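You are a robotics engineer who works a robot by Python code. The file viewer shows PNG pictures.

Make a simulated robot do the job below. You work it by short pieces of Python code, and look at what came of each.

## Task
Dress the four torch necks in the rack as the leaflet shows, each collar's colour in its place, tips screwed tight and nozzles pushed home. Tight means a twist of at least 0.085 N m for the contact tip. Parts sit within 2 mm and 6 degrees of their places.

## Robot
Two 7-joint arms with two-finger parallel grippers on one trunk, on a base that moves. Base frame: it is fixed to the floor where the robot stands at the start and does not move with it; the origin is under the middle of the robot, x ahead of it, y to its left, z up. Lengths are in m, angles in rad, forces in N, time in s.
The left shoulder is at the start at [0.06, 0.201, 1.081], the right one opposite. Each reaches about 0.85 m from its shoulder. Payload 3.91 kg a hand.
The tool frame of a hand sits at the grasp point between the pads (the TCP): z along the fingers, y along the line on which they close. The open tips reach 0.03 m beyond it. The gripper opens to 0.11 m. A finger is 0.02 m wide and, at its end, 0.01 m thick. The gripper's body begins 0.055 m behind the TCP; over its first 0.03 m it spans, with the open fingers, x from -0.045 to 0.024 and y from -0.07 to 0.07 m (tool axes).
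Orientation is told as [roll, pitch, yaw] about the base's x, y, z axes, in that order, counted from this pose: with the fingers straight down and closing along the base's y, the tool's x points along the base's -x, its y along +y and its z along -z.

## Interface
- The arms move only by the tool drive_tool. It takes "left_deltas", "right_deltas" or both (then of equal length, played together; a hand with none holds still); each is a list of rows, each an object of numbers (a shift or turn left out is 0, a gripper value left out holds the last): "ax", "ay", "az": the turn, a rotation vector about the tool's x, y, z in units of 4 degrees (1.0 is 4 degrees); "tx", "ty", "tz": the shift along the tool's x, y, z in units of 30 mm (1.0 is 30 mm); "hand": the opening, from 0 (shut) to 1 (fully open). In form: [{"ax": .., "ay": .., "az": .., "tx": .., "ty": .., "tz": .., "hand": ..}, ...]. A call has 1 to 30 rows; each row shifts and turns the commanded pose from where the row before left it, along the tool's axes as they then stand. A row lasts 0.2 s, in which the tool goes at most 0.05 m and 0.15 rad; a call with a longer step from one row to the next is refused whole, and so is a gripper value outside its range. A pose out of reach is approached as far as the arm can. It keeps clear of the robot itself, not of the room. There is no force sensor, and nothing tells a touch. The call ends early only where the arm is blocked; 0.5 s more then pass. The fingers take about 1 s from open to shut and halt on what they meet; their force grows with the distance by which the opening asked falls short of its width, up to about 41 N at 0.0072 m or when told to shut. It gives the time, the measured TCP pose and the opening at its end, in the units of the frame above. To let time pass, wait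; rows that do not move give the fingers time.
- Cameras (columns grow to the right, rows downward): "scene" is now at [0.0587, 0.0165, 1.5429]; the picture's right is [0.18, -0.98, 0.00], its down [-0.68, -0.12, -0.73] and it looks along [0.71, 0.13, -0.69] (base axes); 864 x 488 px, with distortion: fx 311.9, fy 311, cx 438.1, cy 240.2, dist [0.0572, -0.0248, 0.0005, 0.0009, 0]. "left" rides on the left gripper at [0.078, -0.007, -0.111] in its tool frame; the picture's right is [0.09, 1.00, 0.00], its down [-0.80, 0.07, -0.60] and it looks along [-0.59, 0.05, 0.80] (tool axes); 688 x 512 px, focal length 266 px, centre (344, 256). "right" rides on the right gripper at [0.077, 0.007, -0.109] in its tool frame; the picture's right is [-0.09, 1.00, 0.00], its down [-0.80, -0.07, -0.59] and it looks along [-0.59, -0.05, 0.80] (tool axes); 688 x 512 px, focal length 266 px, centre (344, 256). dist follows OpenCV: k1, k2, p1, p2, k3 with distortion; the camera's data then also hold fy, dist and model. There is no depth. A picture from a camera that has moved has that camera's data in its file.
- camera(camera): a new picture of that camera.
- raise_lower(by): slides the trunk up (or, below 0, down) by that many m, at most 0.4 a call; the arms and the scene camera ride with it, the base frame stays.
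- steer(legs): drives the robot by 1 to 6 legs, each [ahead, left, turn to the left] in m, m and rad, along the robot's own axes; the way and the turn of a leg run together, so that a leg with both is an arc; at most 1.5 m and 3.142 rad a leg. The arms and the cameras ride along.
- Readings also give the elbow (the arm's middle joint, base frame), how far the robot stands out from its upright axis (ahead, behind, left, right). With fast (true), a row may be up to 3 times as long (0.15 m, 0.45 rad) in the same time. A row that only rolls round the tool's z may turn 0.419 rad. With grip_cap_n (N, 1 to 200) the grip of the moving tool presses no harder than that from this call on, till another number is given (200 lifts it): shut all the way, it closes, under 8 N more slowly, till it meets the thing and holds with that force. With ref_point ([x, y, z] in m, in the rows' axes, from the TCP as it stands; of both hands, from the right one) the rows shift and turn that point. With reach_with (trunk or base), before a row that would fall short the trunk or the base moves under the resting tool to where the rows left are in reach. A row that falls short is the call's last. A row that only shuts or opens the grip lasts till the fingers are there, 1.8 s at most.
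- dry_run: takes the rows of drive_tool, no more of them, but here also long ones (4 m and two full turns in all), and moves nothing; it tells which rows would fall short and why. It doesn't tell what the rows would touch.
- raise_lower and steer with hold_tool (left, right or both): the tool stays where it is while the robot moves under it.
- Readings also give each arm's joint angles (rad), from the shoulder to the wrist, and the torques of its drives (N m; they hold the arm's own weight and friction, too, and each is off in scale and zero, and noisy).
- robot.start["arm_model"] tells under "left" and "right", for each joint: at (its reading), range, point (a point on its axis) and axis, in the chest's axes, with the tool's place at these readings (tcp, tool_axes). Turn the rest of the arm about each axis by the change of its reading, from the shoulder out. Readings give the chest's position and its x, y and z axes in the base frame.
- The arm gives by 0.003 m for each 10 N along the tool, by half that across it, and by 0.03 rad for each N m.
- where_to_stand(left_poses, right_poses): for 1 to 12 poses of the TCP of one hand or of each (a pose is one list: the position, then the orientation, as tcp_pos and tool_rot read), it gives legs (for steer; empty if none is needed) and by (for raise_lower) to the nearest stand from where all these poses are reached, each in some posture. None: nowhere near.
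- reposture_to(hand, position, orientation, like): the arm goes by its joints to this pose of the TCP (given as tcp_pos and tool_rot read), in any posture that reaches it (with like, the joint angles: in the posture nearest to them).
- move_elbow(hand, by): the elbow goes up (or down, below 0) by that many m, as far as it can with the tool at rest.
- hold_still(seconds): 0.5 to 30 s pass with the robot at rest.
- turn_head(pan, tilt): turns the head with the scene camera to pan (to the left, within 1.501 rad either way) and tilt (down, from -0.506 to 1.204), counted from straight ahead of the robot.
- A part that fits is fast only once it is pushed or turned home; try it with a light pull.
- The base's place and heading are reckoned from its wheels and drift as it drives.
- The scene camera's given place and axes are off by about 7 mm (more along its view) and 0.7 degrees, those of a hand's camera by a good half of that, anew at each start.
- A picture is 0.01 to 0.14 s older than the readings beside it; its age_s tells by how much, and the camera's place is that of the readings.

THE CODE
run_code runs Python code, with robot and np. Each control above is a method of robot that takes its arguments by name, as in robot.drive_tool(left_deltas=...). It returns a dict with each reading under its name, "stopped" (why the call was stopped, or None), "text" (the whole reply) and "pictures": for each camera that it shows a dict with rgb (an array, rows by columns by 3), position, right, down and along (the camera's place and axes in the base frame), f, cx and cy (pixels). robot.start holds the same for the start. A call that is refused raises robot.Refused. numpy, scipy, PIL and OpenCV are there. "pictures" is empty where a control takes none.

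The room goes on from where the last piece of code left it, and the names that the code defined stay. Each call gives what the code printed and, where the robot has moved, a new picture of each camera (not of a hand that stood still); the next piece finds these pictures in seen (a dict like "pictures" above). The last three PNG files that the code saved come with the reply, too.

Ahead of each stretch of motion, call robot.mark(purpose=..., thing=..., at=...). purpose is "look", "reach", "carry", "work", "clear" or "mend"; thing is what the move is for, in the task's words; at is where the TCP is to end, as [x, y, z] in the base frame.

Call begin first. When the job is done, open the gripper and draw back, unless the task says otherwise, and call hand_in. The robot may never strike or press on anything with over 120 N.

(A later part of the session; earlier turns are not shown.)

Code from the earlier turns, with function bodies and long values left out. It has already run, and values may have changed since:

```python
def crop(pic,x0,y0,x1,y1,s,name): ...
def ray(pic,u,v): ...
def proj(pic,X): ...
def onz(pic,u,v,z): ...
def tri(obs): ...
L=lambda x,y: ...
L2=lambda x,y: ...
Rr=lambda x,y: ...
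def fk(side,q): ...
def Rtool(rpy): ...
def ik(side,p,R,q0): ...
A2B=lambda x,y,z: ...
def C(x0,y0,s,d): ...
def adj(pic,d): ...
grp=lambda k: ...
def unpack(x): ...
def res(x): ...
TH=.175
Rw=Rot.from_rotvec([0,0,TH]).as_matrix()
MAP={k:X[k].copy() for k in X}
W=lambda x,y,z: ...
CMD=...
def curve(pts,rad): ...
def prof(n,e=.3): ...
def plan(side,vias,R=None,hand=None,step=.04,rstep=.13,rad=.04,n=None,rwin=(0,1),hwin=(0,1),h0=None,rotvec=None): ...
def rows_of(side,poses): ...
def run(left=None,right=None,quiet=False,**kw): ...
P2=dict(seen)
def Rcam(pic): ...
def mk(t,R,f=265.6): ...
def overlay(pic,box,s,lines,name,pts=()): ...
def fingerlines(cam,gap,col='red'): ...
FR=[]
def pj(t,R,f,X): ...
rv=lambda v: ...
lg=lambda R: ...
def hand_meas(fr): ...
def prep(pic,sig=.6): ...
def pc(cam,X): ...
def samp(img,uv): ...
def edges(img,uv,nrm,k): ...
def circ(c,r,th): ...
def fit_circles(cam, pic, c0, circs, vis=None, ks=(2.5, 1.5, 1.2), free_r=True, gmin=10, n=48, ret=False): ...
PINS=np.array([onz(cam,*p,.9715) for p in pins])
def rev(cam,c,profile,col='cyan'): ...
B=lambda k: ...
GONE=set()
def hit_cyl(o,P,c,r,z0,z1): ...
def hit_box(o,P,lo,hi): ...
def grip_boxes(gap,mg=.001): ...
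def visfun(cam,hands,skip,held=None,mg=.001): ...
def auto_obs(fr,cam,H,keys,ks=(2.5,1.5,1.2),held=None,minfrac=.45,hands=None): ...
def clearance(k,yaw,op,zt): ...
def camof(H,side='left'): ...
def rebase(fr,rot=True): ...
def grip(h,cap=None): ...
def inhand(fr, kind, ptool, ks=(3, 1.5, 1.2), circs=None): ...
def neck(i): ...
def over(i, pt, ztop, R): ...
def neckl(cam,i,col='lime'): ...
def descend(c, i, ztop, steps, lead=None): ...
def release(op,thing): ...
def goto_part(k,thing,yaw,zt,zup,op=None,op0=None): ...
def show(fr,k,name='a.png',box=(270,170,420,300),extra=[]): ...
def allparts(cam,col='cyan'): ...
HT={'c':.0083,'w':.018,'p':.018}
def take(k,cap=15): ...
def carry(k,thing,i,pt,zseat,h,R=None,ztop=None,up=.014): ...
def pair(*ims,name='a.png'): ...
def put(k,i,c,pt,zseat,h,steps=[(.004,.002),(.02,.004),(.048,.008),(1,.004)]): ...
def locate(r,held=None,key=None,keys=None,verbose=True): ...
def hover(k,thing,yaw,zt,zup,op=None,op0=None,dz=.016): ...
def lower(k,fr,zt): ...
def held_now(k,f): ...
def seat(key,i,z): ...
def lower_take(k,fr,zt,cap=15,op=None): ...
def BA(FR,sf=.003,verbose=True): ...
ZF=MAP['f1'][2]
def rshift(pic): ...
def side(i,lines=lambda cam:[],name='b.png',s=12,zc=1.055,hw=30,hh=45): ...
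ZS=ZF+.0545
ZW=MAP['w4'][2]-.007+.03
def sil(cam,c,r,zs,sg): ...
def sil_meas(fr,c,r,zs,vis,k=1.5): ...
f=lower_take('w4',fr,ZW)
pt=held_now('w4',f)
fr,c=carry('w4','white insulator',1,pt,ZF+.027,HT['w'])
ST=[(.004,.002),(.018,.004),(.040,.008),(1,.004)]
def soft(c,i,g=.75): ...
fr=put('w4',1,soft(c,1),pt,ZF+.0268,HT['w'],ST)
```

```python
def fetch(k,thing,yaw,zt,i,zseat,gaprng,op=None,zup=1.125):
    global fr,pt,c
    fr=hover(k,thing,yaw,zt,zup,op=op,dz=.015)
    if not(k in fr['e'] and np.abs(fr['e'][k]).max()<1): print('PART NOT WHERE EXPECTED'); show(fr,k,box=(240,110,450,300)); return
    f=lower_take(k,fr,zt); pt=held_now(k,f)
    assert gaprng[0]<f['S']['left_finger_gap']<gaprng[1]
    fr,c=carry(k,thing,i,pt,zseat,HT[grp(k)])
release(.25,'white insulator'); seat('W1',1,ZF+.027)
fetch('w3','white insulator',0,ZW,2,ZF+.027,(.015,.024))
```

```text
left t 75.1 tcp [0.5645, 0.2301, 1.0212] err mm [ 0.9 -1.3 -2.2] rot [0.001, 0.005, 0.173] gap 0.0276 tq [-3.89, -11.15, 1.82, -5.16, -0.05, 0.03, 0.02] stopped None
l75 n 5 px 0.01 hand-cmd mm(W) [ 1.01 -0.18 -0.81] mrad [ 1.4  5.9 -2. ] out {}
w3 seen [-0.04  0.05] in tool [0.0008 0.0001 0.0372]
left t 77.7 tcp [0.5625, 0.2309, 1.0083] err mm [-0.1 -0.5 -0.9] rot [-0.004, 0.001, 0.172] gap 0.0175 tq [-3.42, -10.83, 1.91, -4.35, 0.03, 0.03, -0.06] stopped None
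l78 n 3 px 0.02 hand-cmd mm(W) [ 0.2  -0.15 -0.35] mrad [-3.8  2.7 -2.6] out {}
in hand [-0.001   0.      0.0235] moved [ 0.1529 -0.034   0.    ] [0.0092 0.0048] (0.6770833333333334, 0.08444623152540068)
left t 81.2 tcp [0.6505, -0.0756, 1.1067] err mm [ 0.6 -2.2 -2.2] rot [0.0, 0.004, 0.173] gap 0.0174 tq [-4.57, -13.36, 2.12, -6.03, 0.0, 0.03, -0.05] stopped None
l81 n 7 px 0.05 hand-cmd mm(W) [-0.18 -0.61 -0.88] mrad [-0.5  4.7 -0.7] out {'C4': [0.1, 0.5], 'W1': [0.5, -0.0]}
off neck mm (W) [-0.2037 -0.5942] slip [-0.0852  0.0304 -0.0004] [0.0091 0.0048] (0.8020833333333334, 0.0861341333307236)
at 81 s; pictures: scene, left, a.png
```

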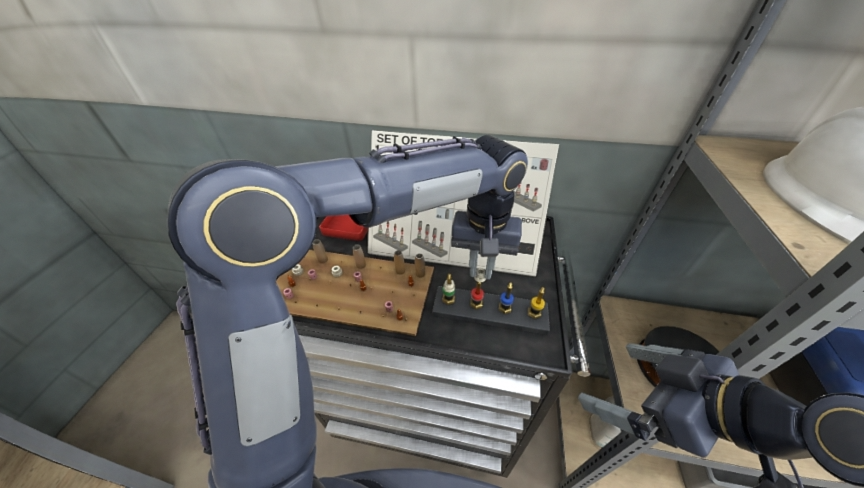

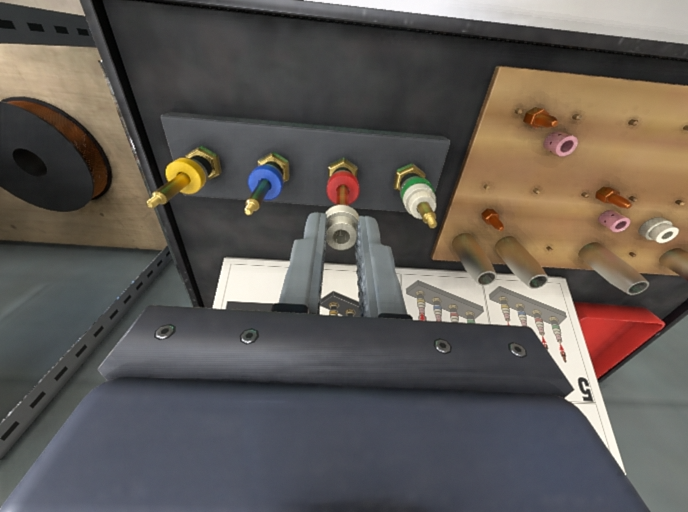

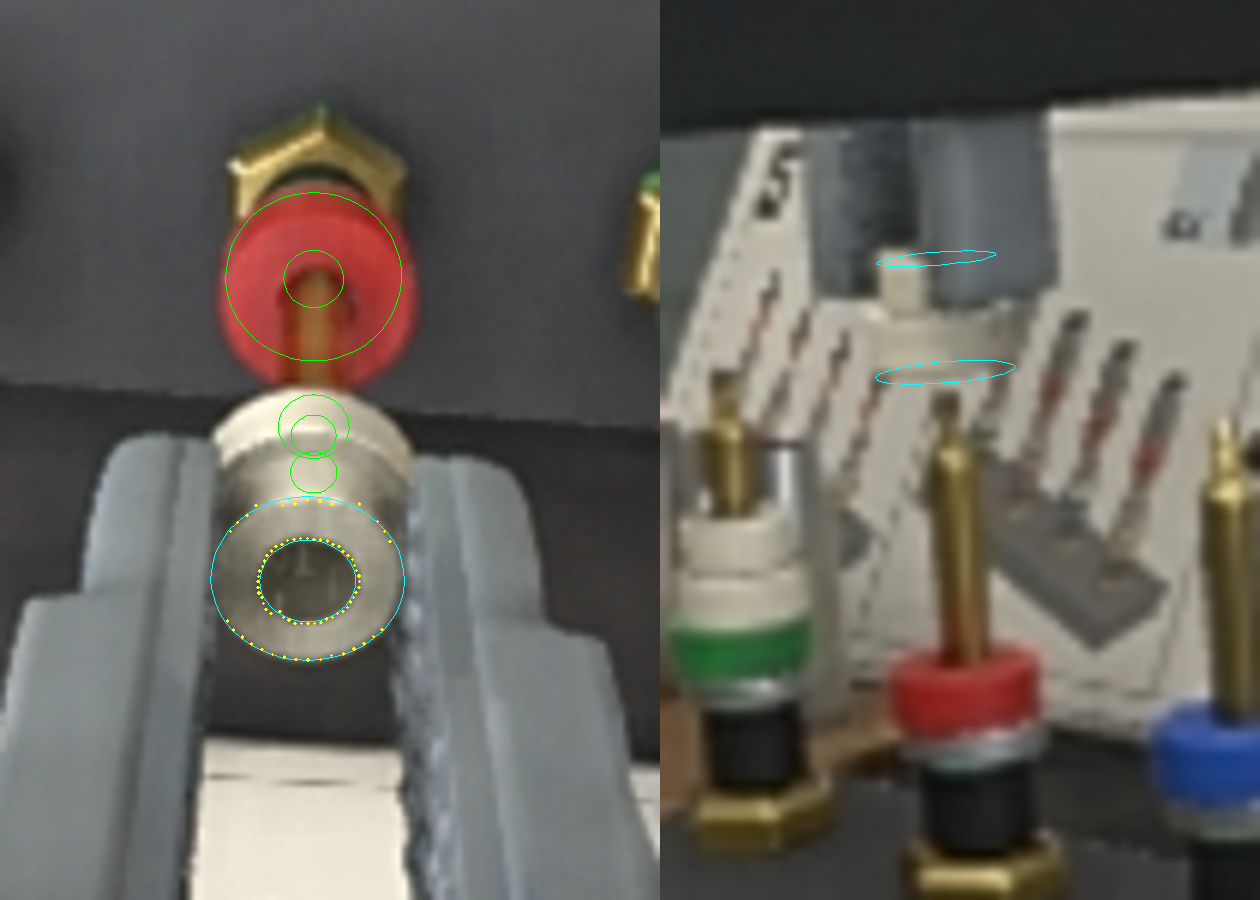

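```python
fr=put('w3',2,soft(c,2),pt,ZF+.0268,HT['w'],ST)
```

```text
left t 83.6 tcp [0.65, -0.075, 1.06] err mm [ 0.  -2.  -0.1] rot [0.0, 0.004, 0.173] gap 0.0174 tq [-4.49, -12.96, 2.3, -4.86, 0.01, -0.13, 0.0] stopped None
l84 n 5 px 0.39 hand-cmd mm(W) [-0.36 -0.87 -0.41] mrad [ 0.5  5.  -0.9] out {'C3': [0.6, 0.4], 'C4': [0.9, 0.9], 'W1': [0.7, -0.4]}
expected top: off mm [-0.3258 -0.4107] above flange 27.2709930880215
at 84 s; pictures: scene, left, a.png
```

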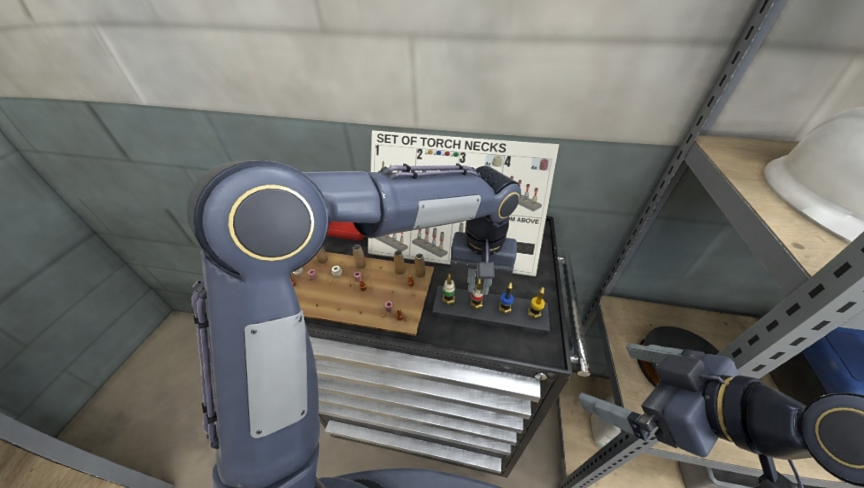

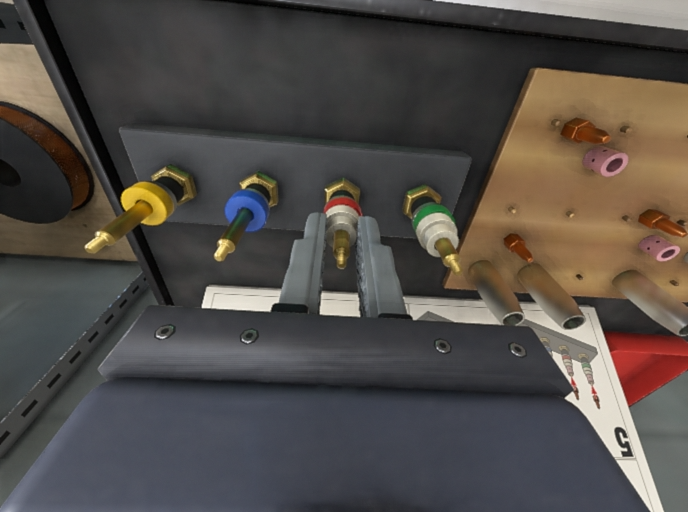

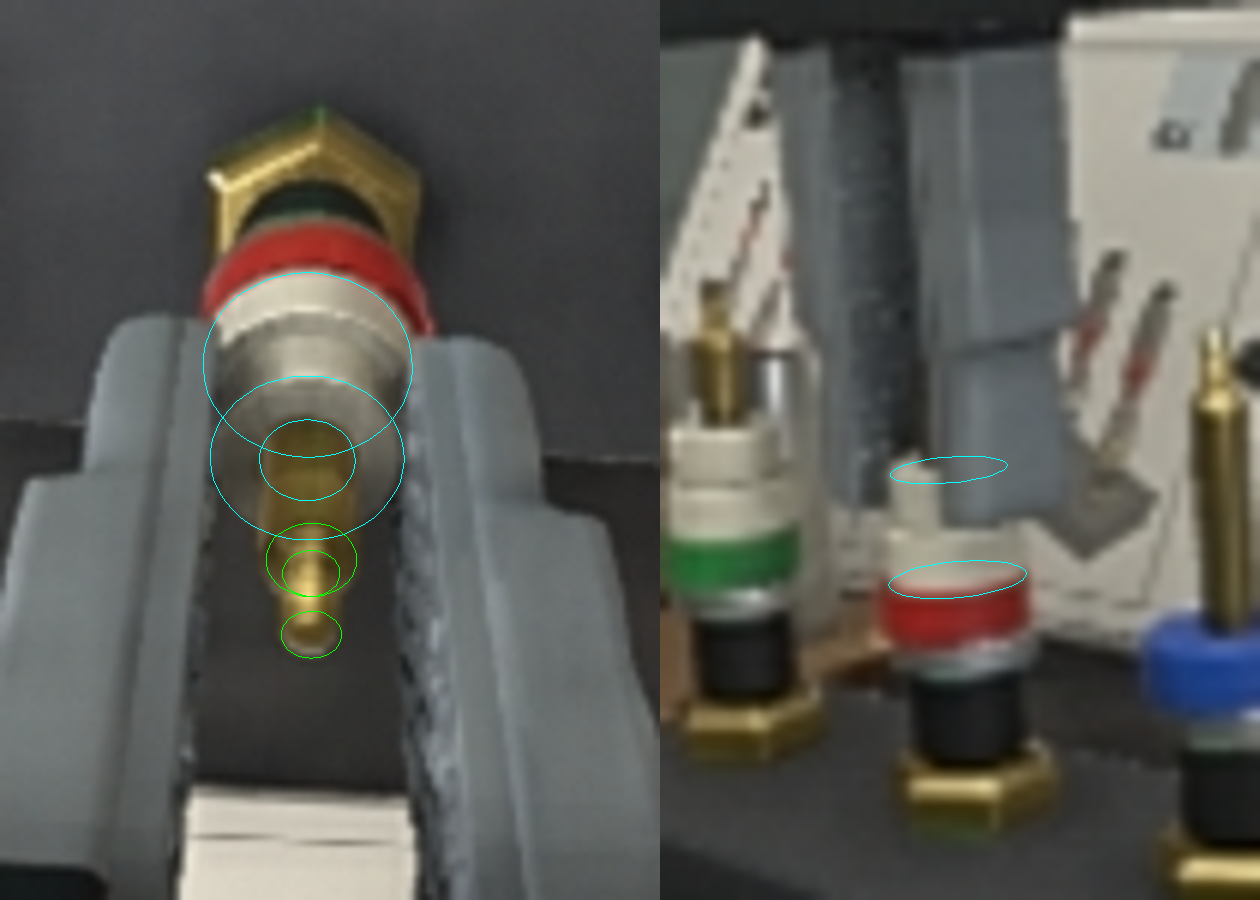

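```python
release(.25,'white insulator'); seat('W2',2,ZF+.027)
CMD['left'][1]=rv(Rw@np.array([0,4.3,-1.2])*1e-3)@CMD['left'][1]
fetch('w2','white insulator',0,ZW,3,ZF+.027,(.015,.024))
```

```text
left t 88.5 tcp [0.6252, 0.2631, 1.0232] err mm [ 0.5 -0.2 -0.2] rot [-0.001, -0.002, 0.175] gap 0.0274 tq [-5.11, -13.74, 2.08, -5.27, -0.09, 0.03, -0.01] stopped None
l88 n 5 px 0.04 hand-cmd mm(W) [ 1.54  0.52 -0.41] mrad [-3.2 -2.  -0.5] out {}
w2 seen [0.04 0.02] in tool [ 0.0016 -0.0004  0.0376]
left t 90.9 tcp [0.6238, 0.2616, 1.0092] err mm [ 0.6 -0.9  0.4] rot [0.0, -0.002, 0.175] gap 0.0166 tq [-5.06, -12.97, 1.78, -4.73, -0.02, 0.04, 0.05] stopped None
l91 n 4 px 0.02 hand-cmd mm(W) [ 1.05 -0.65  0.15] mrad [-0.2 -0.  -0.2] out {}
in hand [-0.0004 -0.0001  0.0236] moved [ 0.1739 -1.2572  0.    ] [0.0092 0.0047] (0.6041666666666666, 0.090848753458998)
left t 95.4 tcp [0.6611, -0.1341, 1.1084] err mm [-0.  -1.9 -0.6] rot [0.0, 0.0, 0.175] gap 0.0166 tq [-4.66, -14.65, 2.04, -5.85, 0.01, -0.06, -0.08] stopped None
l95 n 8 px 0.2 hand-cmd mm(W) [-0.49 -0.47 -0.5 ] mrad [-0.4  2.3 -0.4] out {'C3': [0.4, -0.1], 'C4': [0.7, 0.2], 'W1': [0.8, -0.5], 'W2': [0.6, 0.3]}
off neck mm (W) [-0.3682 -0.3872] slip [-0.1786  0.0917 -0.0005] [0.0091 0.0049] (0.8229166666666666, 0.1103673654454088)
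at 95 s; pictures: scene, left, a.png
```

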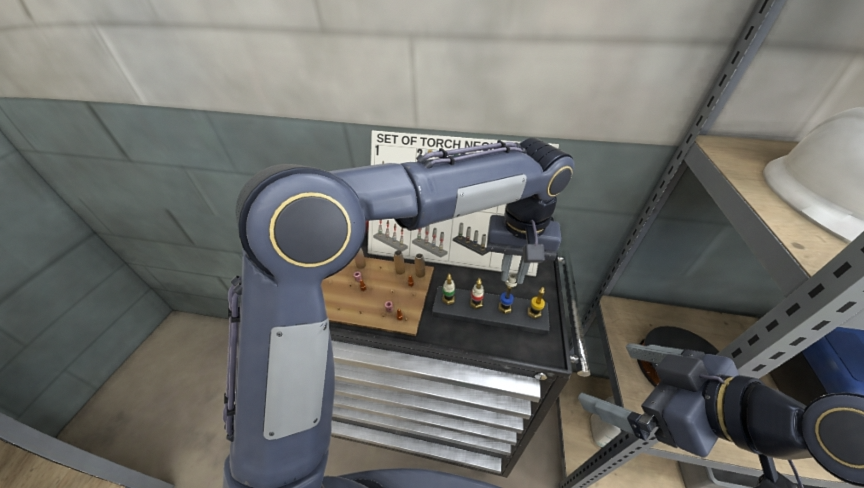

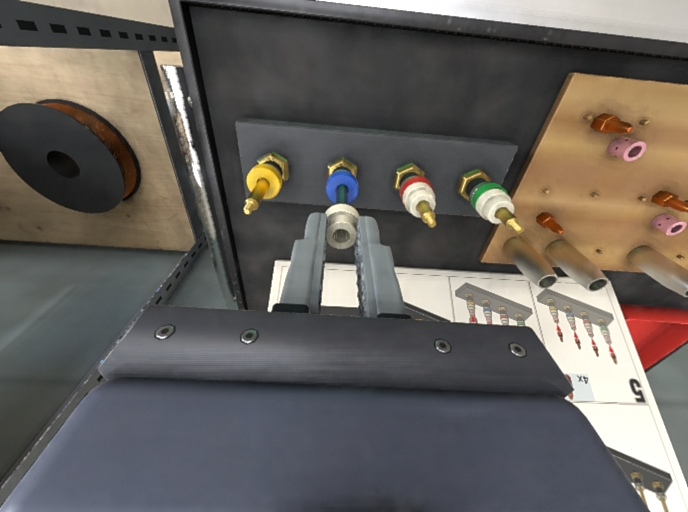

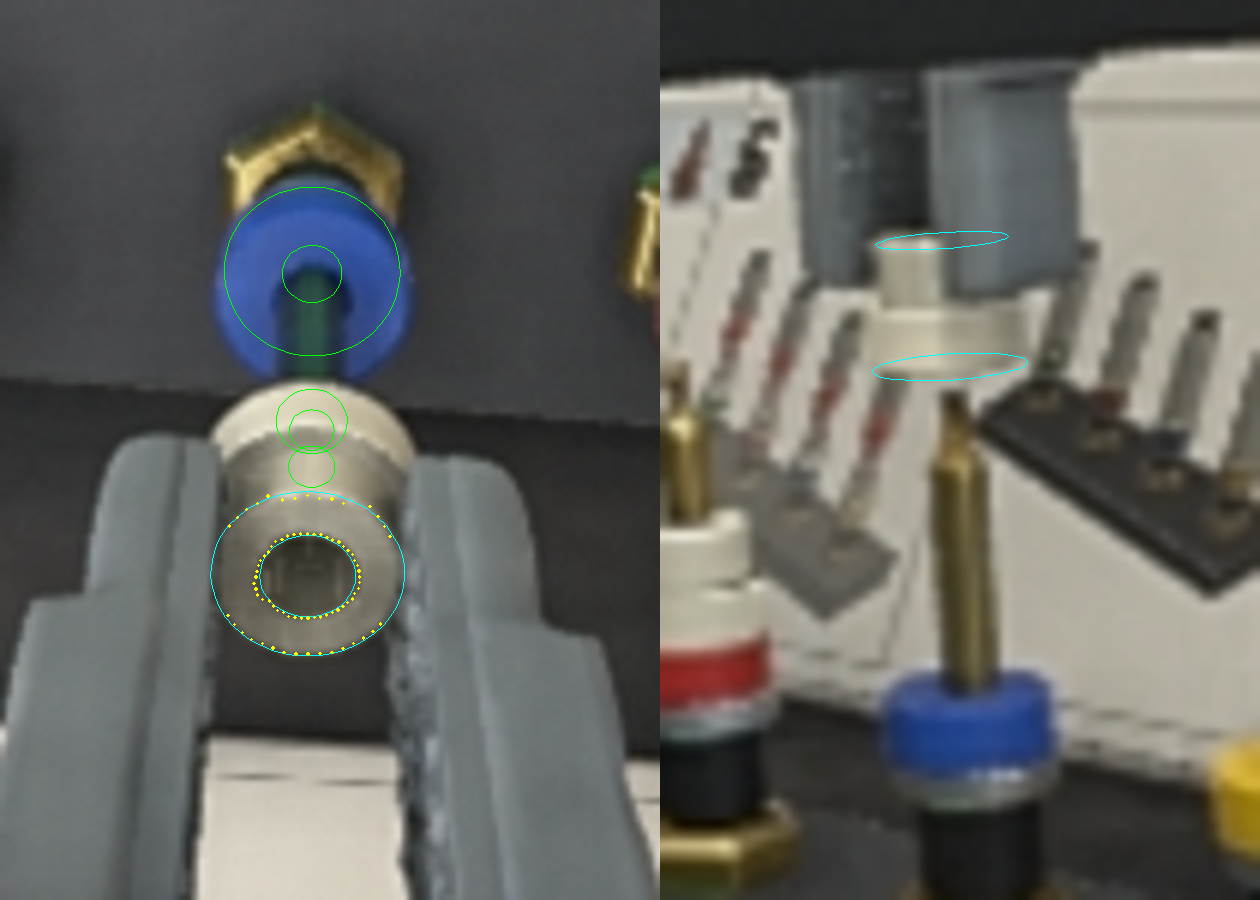

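```python
fr=put('w2',3,soft(c,3,.85),pt,ZF+.0268,HT['w'],ST)
```

```text
left t 98.0 tcp [0.6625, -0.131, 1.0586] err mm [ 1.1  0.8 -1.2] rot [0.0, -0.002, 0.175] gap 0.0166 tq [-4.71, -13.4, 1.99, -5.15, -0.02, -0.14, 0.01] stopped None
l98 n 3 px 0.27 hand-cmd mm(W) [ 0.52  0.28 -0.2 ] mrad [-0.6  0.4  0.8] out {'W1': [0.4, -0.5]}
expected top: off mm [0.8211 0.5971] above flange 27.099354049876734
at 98 s; pictures: scene, left, a.png
```

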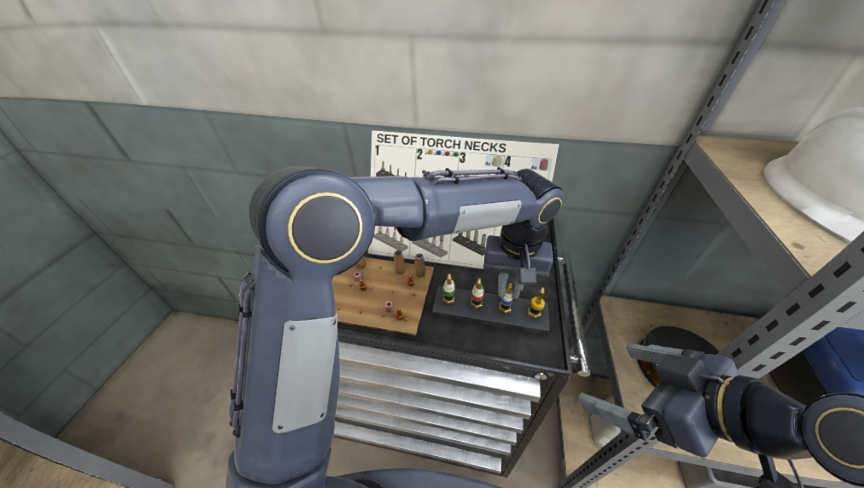

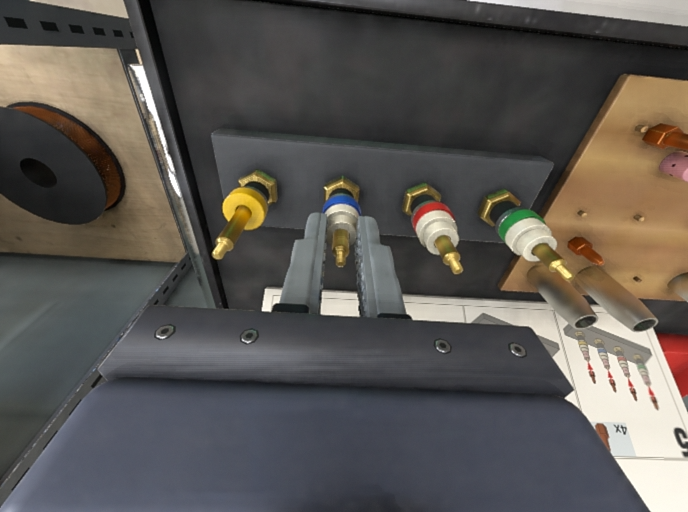

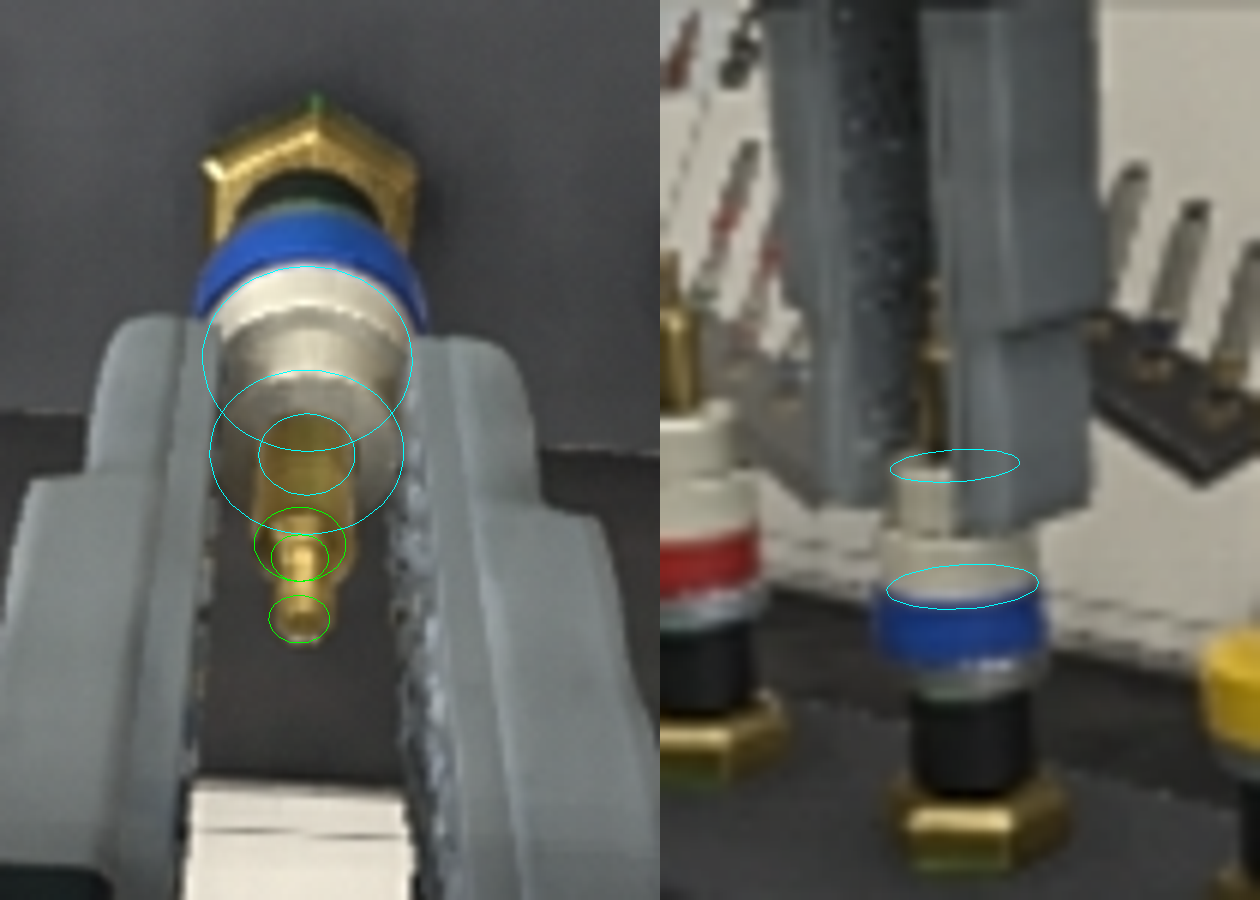

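```python
def rebA():
    global ZF,ZS
    old=MAP['f1'].copy(); BA(FR); d=MAP['f1']-old; ZF=MAP['f1'][2]; ZS=ZF+.0545; CMD['left'][0]=CMD['left'][0]+d
    return d
for f in FR:
    for k in f['obs']:
        if k[0]=='C': f['obs'][k]=(f['obs'][k][0],max(f['obs'][k][1],.4))
rebA(); ZW=MAP['w1'][2]-.007+.03
release(.25,'white insulator'); seat('W3',3,MAP['W1'][2])
fetch('w1','white insulator',-.2,ZW,4,ZF+.027,(.015,.024))
```

```text
rms 0.637 {'C': 1.01828, 'W': 1.03581, 'b': 0.96675, 'c': 0.97655, 'f': 1.00896, 'n': 1.02958, 'p': 0.98552, 'r': 0.97672, 's': 1.06232, 't': 0.99775, 'w': 0.98548}
[[ 0.0039  0.0005  0.0056 -0.0062  0.0048  0.0011]
 [ 0.0031 -0.0021 -0.0104 -0.0017  0.0012  0.005 ]] [ 0.0003 -0.0012] [-0.0002 -0.0001]
sd [0.3253 0.155  0.598  0.6516 0.437  0.5083] [0.992  2.3577]
shift mm [-0.1264 -0.0783  0.0347]
[('s0', 0.21), ('l0', 0.23), ('r0', 0.24), ('l1', 0.17), ('r1', 0.18), ('s1', 0.24), ('l2', 0.23), ('r2', 0.26), ('l8', 0.04), ('l9', 0.04), ('l10', 0.03), ('l13', 0.03), ('l15', 0.05), ('l20', 0.04), ('l23', 0.03), ('l25', 0.09), ('l29', 0.05), ('l32', 0.08), ('l36', 0.03), ('l39', 0.01), ('l43', 0.08), ('l45', 0.13), ('l49', 0.04), ('l52', 0.05), ('l55', 0.1), ('l58', 0.16), ('l64', 0.04), ('l67', 0.04), ('l69', 0.09), ('l72', 0.1), ('l75', 0.02), ('l78', 0.03), ('l81', 0.08), ('l84', 0.13), ('l88', 0.04), ('l91', 0.03), ('l95', 0.08), ('l98', 0.1)]
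{'C1': [-0.11, 0.37, 9.32], 'C2': [-0.23, 0.35, 9.32], 'C3': [-0.24, 0.19, 9.32], 'C4': [-0.23, -0.23, 9.32], 'W1': [0.38, -0.24, 26.85], 'W2': [-0.06, -0.2, 26.85], 's1': [0.02, 0.04, 53.36], 's2': [0.05, 0.05, 53.36], 's3': [0.02, 0.01, 53.36], 's4': [0.02, 0.02, 53.36]}
left t 103.8 tcp [0.5973, 0.3521, 1.0251] err mm [ 2.1 -0.4  1.6] rot [0.003, -0.002, -0.022] gap 0.0274 tq [-4.91, -15.65, 1.79, -5.43, -0.1, -0.06, 0.02] stopped None
l104 n 4 px 0.03 hand-cmd mm(W) [ 1.02 -0.79  0.66] mrad [ 2.5 -1.1  2.4] out {}
w1 seen [ 0.01 -0.06] in tool [0.0012 0.0005 0.0387]
left t 106.3 tcp [0.5963, 0.3525, 1.0064] err mm [ 2.3 -0.6 -1.4] rot [0.004, -0.004, -0.022] gap 0.0165 tq [-4.56, -14.91, 1.68, -5.91, -0.04, 0.16, -0.04] stopped None
l106 n 3 px 0.02 hand-cmd mm(W) [ 0.45 -0.97  0.07] mrad [ 2.3 -3.1  3.1] out {}
in hand [-0.0006  0.0001  0.0224] moved [ 0.1115 -0.1121  0.    ] [0.0092 0.0048] (0.7083333333333334, 0.07437324072131894)
left t 111.2 tcp [0.6717, -0.1934, 1.1068] err mm [-0.1 -2.  -1.1] rot [0.003, -0.004, 0.17] gap 0.0165 tq [-4.46, -16.09, 2.34, -5.81, 0.02, -0.06, -0.06] stopped None
l111 n 6 px 0.07 hand-cmd mm(W) [-0.21 -1.85 -0.44] mrad [ 3.3 -2.5 -4.3] out {'W3': [-0.3, -0.8]}
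off neck mm (W) [-0.1319 -1.8188] slip [-0.0241 -0.0429 -0.0001] [0.0092 0.0049] (0.7708333333333334, 0.11434899782431046)
at 111 s; pictures: scene, left, a.png
```

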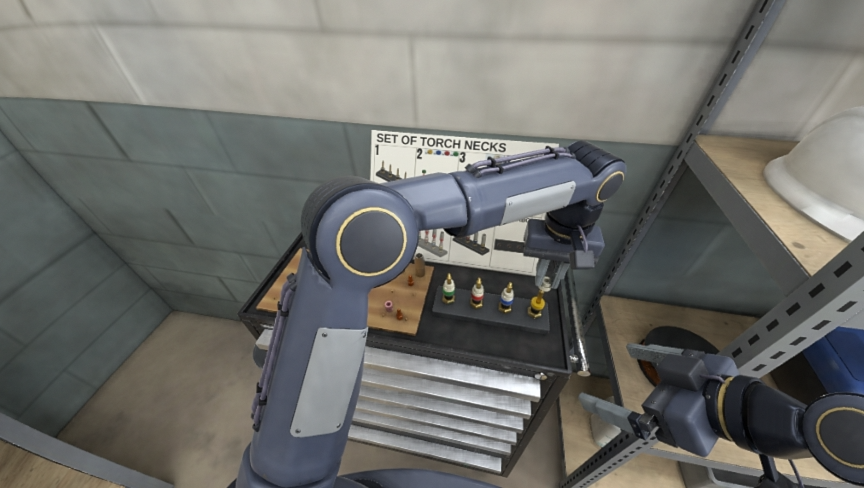

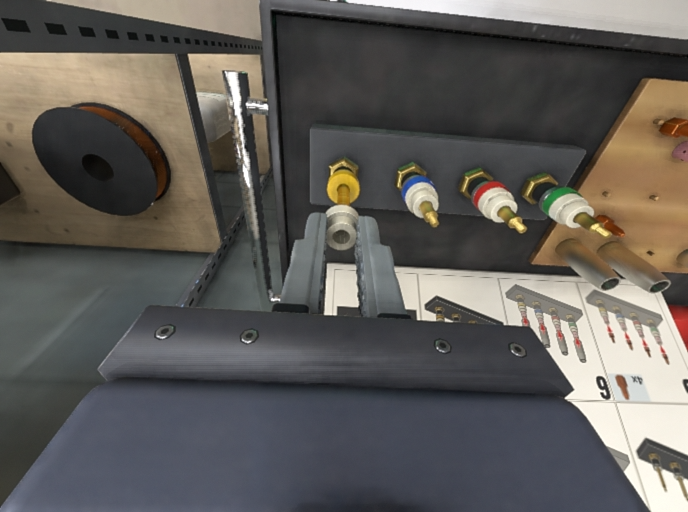

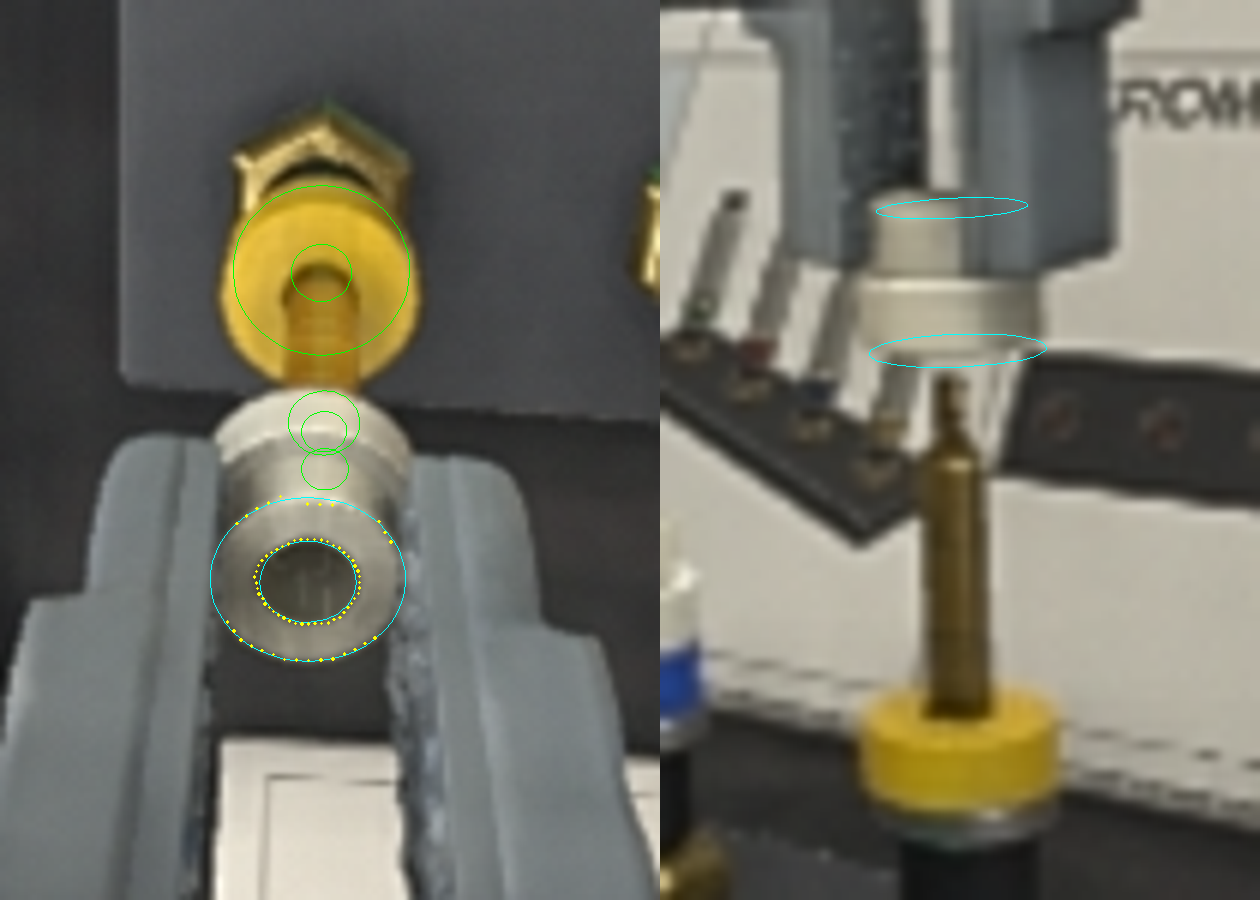

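```python
fr=put('w1',4,soft(c,4,.8),pt,ZF+.0268,HT['w'],[(.002,.001)]+ST)
for k in('p1','p2','p3','p4'): print(k,[(round(float(y),1),*map(str,clearance(k,TH+y,.025,.9745))) for y in np.arange(-.9,1.,.3)])
```

```text
left t 113.9 tcp [0.6728, -0.1923, 1.0595] err mm [ 1.1 -2.3  0.9] rot [0.003, -0.004, 0.17] gap 0.0165 tq [-5.35, -14.95, 2.16, -5.81, 0.15, 0.01, -0.04] stopped None
l114 n 3 px 0.13 hand-cmd mm(W) [-0.38 -1.43 -0.1 ] mrad [ 2.3 -3.2 -4.5] out {'W3': [-0.3, -0.5]}
expected top: off mm [-0.2026  0.0773] above flange 27.139357910016095
p1 [(-0.9, '-2.4', 't1'), (-0.6, '3.1', 't1'), (-0.3, '9.5', 't1'), (-0.0, '13.8', 't1'), (0.3, '15.4', 't1'), (0.6, '14.2', 't1'), (0.9, '10.2', 't1')]
p2 [(-0.9, '16.2', 'n1'), (-0.6, '22.6', 'n1'), (-0.3, '23.1', 't1'), (-0.0, '17.2', 't1'), (0.3, '12.3', 't1'), (0.6, '13.7', 't1'), (0.9, '13.3', 't1')]
p3 [(-0.9, '1.0', 't2'), (-0.6, '0.1', 't2'), (-0.3, '2.8', 't2'), (-0.0, '8.5', 't2'), (0.3, '14.0', 't2'), (0.6, '16.8', 't2'), (0.9, '13.0', 'n2')]
p4 [(-0.9, '-1.1', 't4'), (-0.6, '0.7', 't4'), (-0.3, '-0.1', 't4'), (-0.0, '2.3', 't4'), (0.3, '8.0', 't4'), (0.6, '13.5', 't4'), (0.9, '16.4', 't4')]
at 114 s; pictures: scene, left, a.png
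```

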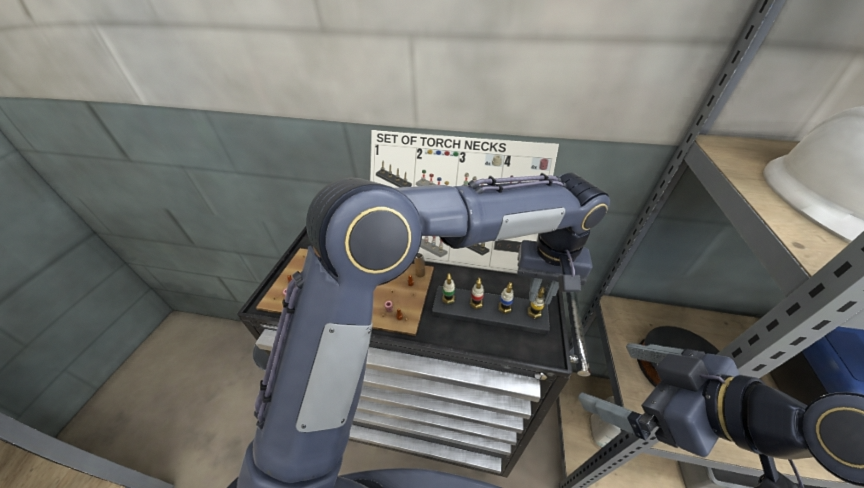

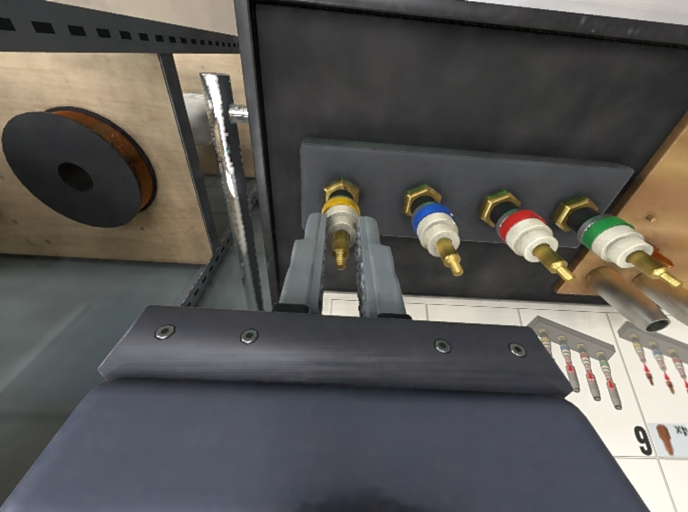

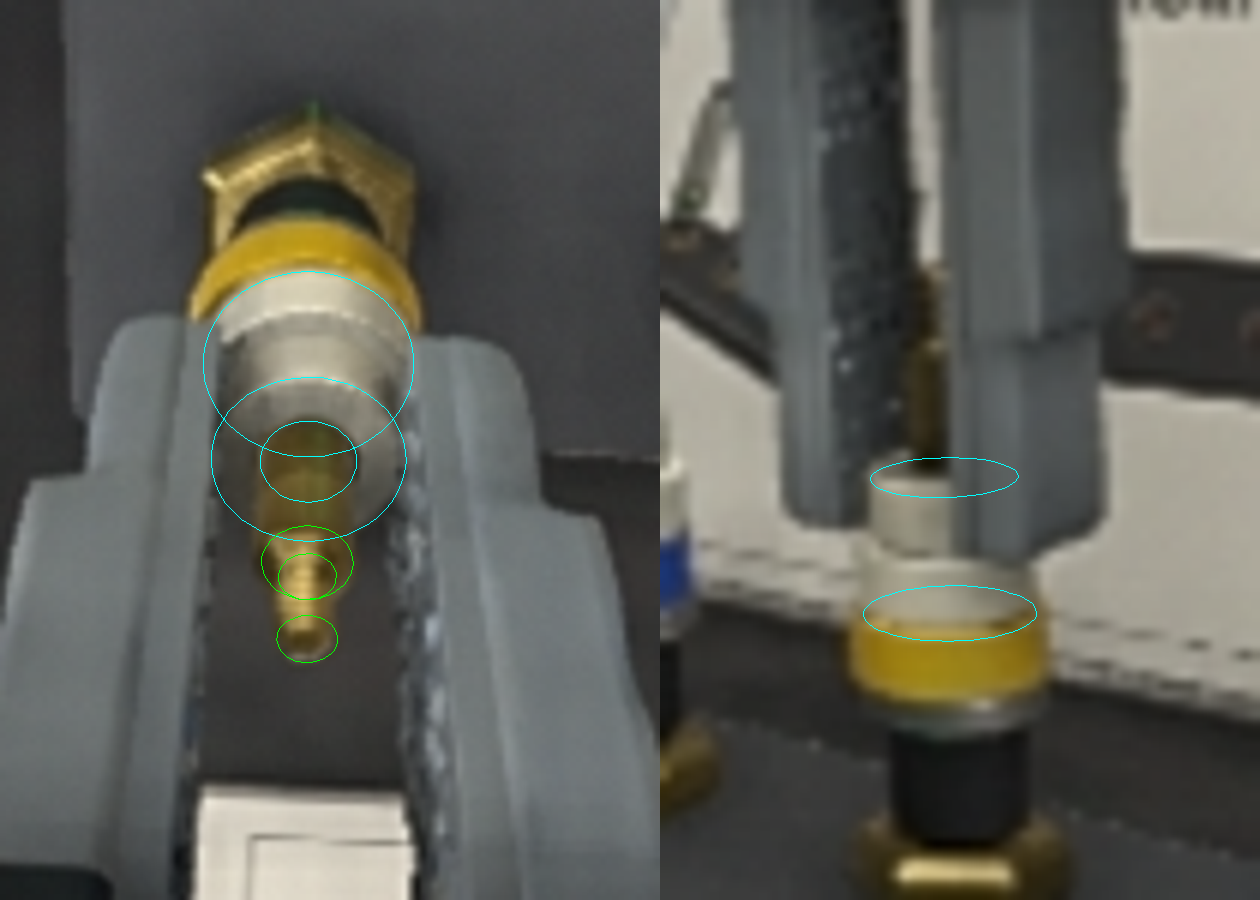

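```python
import time; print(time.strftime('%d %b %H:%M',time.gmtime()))
from scipy.spatial import ConvexHull
def hull_pts(cam,P3,ds=.8):
    uv=pc(cam,P3); h=ConvexHull(uv).vertices; U=[];N=[];Q=[]
    a,b=uv[h],uv[np.roll(h,-1)]; L=np.linalg.norm(b-a,axis=1); cs=np.r_[0,np.cumsum(L)]
    s=np.arange(ds/2,cs[-1],ds); j=np.searchsorted(cs,s)-1; t=((s-cs[j])/L[j])[:,None]
    T=(b-a)[j]/L[j][:,None]
    return a[j]*(1-t)+b[j]*t,np.c_[T[:,1],-T[:,0]],P3[h][j]*(1-t)+P3[np.roll(h,-1)][j]*t
TH24=np.linspace(0,2*np.pi,24,endpoint=False)
def pin_obs(fr,cam,k,vis,ks=(1.8,1.2),r=.0017,h=.0045):
    c=MAP[k]; P3=np.r_[circ(c-[0,0,h],r,TH24),circ(c-[0,0,.0007],r,TH24),circ(c,r*.6,TH24)]
    uv,nr,Q=hull_pts(cam,P3,.6); v=vis(Q,uv,0)
    if v.mean()<.99 or uv.min()<3 or uv[:,0].max()>685: return None
    img=prep(fr['pic']); x=np.zeros(3)
    for kk in ks:
        d,gr=edges(img,uv+x[:2]+x[2]*nr,nr,kk); w=np.sqrt(np.minimum(gr,25)/25)*(gr>5); A=np.c_[nr,np.ones(len(nr))]; y=d+A@x
        for _ in range(4):
            ww=w/np.sqrt(1+((A@x-y)/.35)**2); x=np.linalg.solve((A*ww[:,None]**2).T@A+np.diag([.05,.05,6]),(A*ww[:,None]**2).T@y)
    info=np.linalg.eigvalsh((nr*ww[:,None]**2).T@nr)[0]
    if (gr>5).mean()<.6 or info<2: return None
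    return pc(cam,c)[0]+x[:2],.3
for j,p in enumerate(PINS): MAP['q%02d'%j]=np.r_[p[:2]+[.0004,0],.972]
_auto=auto_obs
def auto_obs(fr,cam,H,keys,ks=(2.5,1.5,1.2),held=None,minfrac=.45,hands=None):
    out=_auto(fr,cam,H,keys,ks,held,minfrac,hands)
    out={k:(v[0],max(v[1],.4) if k[0]=='C' else v[1]) for k,v in out.items()}
    vis=visfun(cam,[(H,fr['S']['left_finger_gap'])],None,held,mg=.002)
    for k in keys:
        if k[0]=='q' and .03<(MAP[k]-cam['position'])@cam['along'] and np.linalg.norm(MAP[k]-cam['position'])<.27 and 0<pc(cam,MAP[k])[0,1]<300:
            o=pin_obs(fr,cam,k,vis,ks=(min(ks[0],2.2),1.2))
            if o: out[k]=o
    return out
QK=[k for k in MAP if k[0]=='q']
def add_pins():
    G0=set(GONE)
    for f in FR:
        if f['cam']!='left' or f['st']==0 or f['key'] in('l1',): continue
        GONE.clear(); GONE.update(f.get('gone',set()))
        hd=f.get('held'); hd=(hd[0],f['H'][0]+f['H'][1]@hd[1]) if hd else None
        for k in QK: f['obs'].pop(k,None)
        f['obs'].update(auto_obs(f,f['C'],f['H'],QK,held=hd))
    GONE.clear(); GONE.update(G0)
add_pins()
for k in QK:
    o=[(f['C'],*f['obs'][k][0]) for f in FR if k in f['obs']]
    Xq,e=tri(o); print(k,len(o),Xq@Rw,np.median(np.abs(e)).round(2)); MAP[k]=Xq
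zq=np.median([MAP[k][2] for k in QK])
for k in QK:
    MAP[k]=np.median([onz(f['C'],*f['obs'][k][0],zq) for f in FR if k in f['obs']],0)
add_pins(); rebA()
ims=[]
for key,k in(('l64','p1'),('l64','p2'),('l64','p3'),('l64','p4')):
    f=[f for f in FR if f['key']==key][0]; u,v=pc(f['C'],MAP[k]-[0,0,.009])[0].astype(int); ims.append(overlay(f['pic'],(u-26,v-26,u+26,v+26),7,rev(f['C'],MAP[k],[(.008,-.009)]),None))
pair(*ims)
crop(seen['scene'],505,150,555,180,14,'b.png'); crop(P2['scene'],505,150,555,180,14,'b.png')
```

```text
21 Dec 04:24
q00 9 [ 0.5675 -0.046   0.972 ] 0.4
q01 15 [0.5671 0.0039 0.9721] 0.2
q02 14 [0.5668 0.0538 0.972 ] 0.2
q03 16 [0.5665 0.1039 0.9719] 0.2
q04 9 [ 0.6325 -0.0456  0.9721] 0.1
q05 9 [0.6323 0.0044 0.9722] 0.15
q06 8 [0.6318 0.0545 0.9722] 0.1
q07 14 [0.6315 0.1043 0.9721] 0.1
q08 4 [0.6975 0.0544 0.9712] 0.35
q09 3 [0.696  0.1544 0.9712] 0.6
q10 13 [0.5661 0.1538 0.972 ] 0.15
q11 10 [0.5657 0.2037 0.972 ] 0.15
q12 6 [0.5653 0.2534 0.9724] 0.2
q13 10 [0.6311 0.1543 0.9721] 0.2
Traceback (most recent call last):
  File "code45", line 47, in <module>
    Xq,e=tri(o); print(k,len(o),Xq@Rw,np.median(np.abs(e)).round(2)); MAP[k]=Xq
         ~~~^^^
  File "code2", line 25, in tri
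    X=np.linalg.solve(A,b)
numpy.linalg.LinAlgError: Singular matrix
at 114 s; pictures: none, as the robot has not moved
```

```python
for k in QK:
    o=[onz(f['C'],*f['obs'][k][0],.972) for f in FR if k in f['obs']]
    if len(o)>=4: MAP[k]=np.median(o,0)
    else:
        MAP.pop(k)
        for f in FR: f['obs'].pop(k,None)
QK=[k for k in MAP if k[0]=='q']
add_pins(); rebA()
ims=[]
for key,k in(('l64','p1'),('l64','p2'),('l64','p3'),('l64','p4')):
    f=[f for f in FR if f['key']==key][0]; u,v=pc(f['C'],MAP[k]-[0,0,.009])[0].astype(int); ims.append(overlay(f['pic'],(u-26,v-26,u+26,v+26),7,rev(f['C'],MAP[k],[(.008,-.009)]),None))
pair(*ims)
crop(P2['scene'],505,150,555,180,14,'b.png')
```

```text
rms 0.708 {'C': 1.01821, 'W': 1.03597, 'b': 0.96671, 'c': 0.9765, 'f': 1.00892, 'n': 1.02956, 'p': 0.98546, 'q': 0.97197, 'r': 0.97667, 's': 1.0623, 't': 0.99771, 'w': 0.98544}
[[ 0.0038  0.0005  0.0056 -0.0059  0.0047  0.0014]
 [ 0.0031 -0.0021 -0.0105 -0.0016  0.001   0.0052]] [ 0.0002 -0.0011] [-0.0002 -0.0001]
sd [0.3118 0.1518 0.5969 0.5715 0.3814 0.4454] [0.9297 2.3522]
shift mm [ 0.1059  0.0057 -0.0294]
[('s0', 0.21), ('l0', 0.23), ('r0', 0.23), ('l1', 0.17), ('r1', 0.18), ('s1', 0.24), ('l2', 0.24), ('r2', 0.26), ('l8', 0.26), ('l9', 0.11), ('l10', 0.24), ('l13', 0.16), ('l15', 0.09), ('l20', 0.12), ('l23', 0.09), ('l25', 0.17), ('l29', 0.05), ('l32', 0.1), ('l36', 0.15), ('l39', 0.12), ('l43', 0.08), ('l45', 0.13), ('l49', 0.3), ('l52', 0.28), ('l55', 0.11), ('l58', 0.16), ('l64', 0.17), ('l67', 0.18), ('l69', 0.15), ('l72', 0.25), ('l75', 0.19), ('l78', 0.14), ('l81', 0.08), ('l84', 0.22), ('l88', 0.2), ('l91', 0.14), ('l95', 0.09), ('l98', 0.13), ('l104', 0.09), ('l106', 0.45), ('l111', 0.11), ('l114', 0.09)]
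{'C1': [-0.12, 0.38, 9.29], 'C2': [-0.24, 0.35, 9.29], 'C3': [-0.24, 0.18, 9.29], 'C4': [-0.23, -0.29, 9.29], 'W1': [0.29, -0.31, 27.05], 'W2': [-0.09, -0.29, 27.05], 'W3': [0.37, 0.22, 27.05], 's1': [0.02, 0.04, 53.38], 's2': [0.05, 0.05, 53.38], 's3': [0.02, 0.01, 53.38], 's4': [0.02, 0.02, 53.38]}
at 114 s; pictures: a.png, b.png
```

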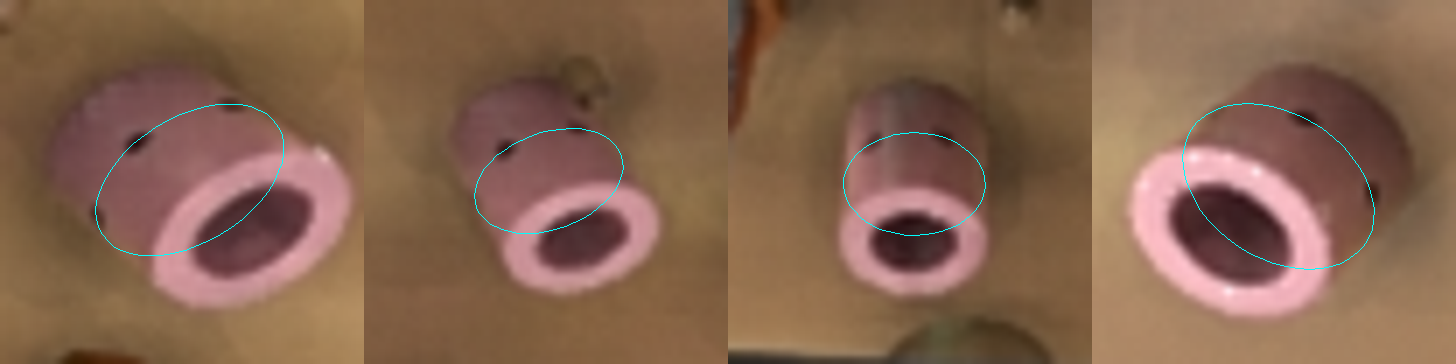

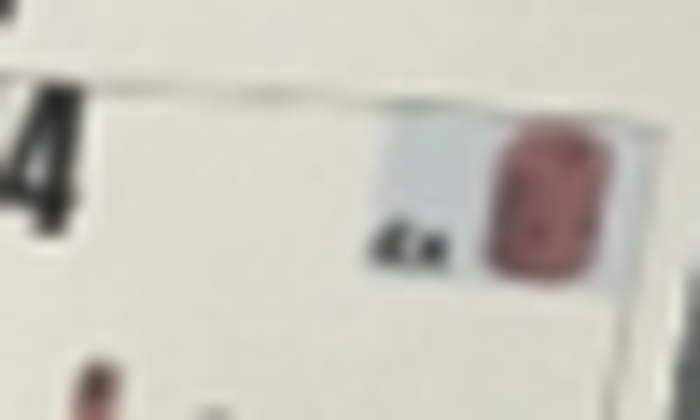

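```python
release(.23,'white insulator'); seat('W4',4,MAP['W1'][2])
CMD['left'][1]=rv(Rw@np.array([1,-1.2,-.5])*1e-3)@CMD['left'][1]
CMD['left'][0]=CMD['left'][0]+Rw@np.array([.0002,-.0009,0])
ZP=MAP['p1'][2]-.0105+.03
fetch('p1','pink diffuser',0,ZP,1,ZF+.045,(.012,.018))
```

```text
left t 120.5 tcp [0.5318, 0.3243, 1.0187] err mm [ 0.7  1.  -1.3] rot [-0.001, -0.001, 0.173] gap 0.0255 tq [-4.1, -12.07, 1.6, -5.19, -0.11, -0.06, 0.01] stopped None
l120 n 8 px 0.09 hand-cmd mm(W) [-0.23  0.99 -1.58] mrad [-3.2 -1.1 -2.6] out {'q11': [-0.2, -0.5], 'q12': [-0.0, 0.5]}
p1 seen [0.22 0.09] in tool [-0.0002 -0.0009  0.0329]
left t 123.2 tcp [0.5309, 0.3234, 1.0047] err mm [-0.6  1.1 -1.8] rot [-0.001, 0.004, 0.173] gap 0.0155 tq [-4.03, -12.49, 1.55, -5.02, -0.03, 0.05, -0.01] stopped None
l123 n 7 px 0.06 hand-cmd mm(W) [ 0.2   0.96 -1.36] mrad [-4.1  4.5 -1.6] out {'q12': [0.1, 0.4]}
in hand [-0.0001 -0.0001  0.0197] moved [ 0.4507 -0.1398  0.    ] [0.0078 0.0049] (0.5416666666666666, 0.07402643105305426)
left t 127.0 tcp [0.6403, -0.0131, 1.1045] err mm [ 0.1  1.1 -0.6] rot [-0.001, 0.004, 0.173] gap 0.0155 tq [-4.56, -12.04, 2.14, -5.76, 0.02, 0.0, -0.05] stopped None
l127 n 10 px 0.05 hand-cmd mm(W) [-0.34  1.29 -0.09] mrad [-2.4  5.3 -2.2] out {'n2': [-0.1, -0.8]}
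off neck mm (W) [-0.4223  1.2805] slip [-0.0177  0.0408 -0.0002] [0.0078 0.0049] (0.8125, 0.09167120566147245)
at 127 s; pictures: scene, left, a.png
```

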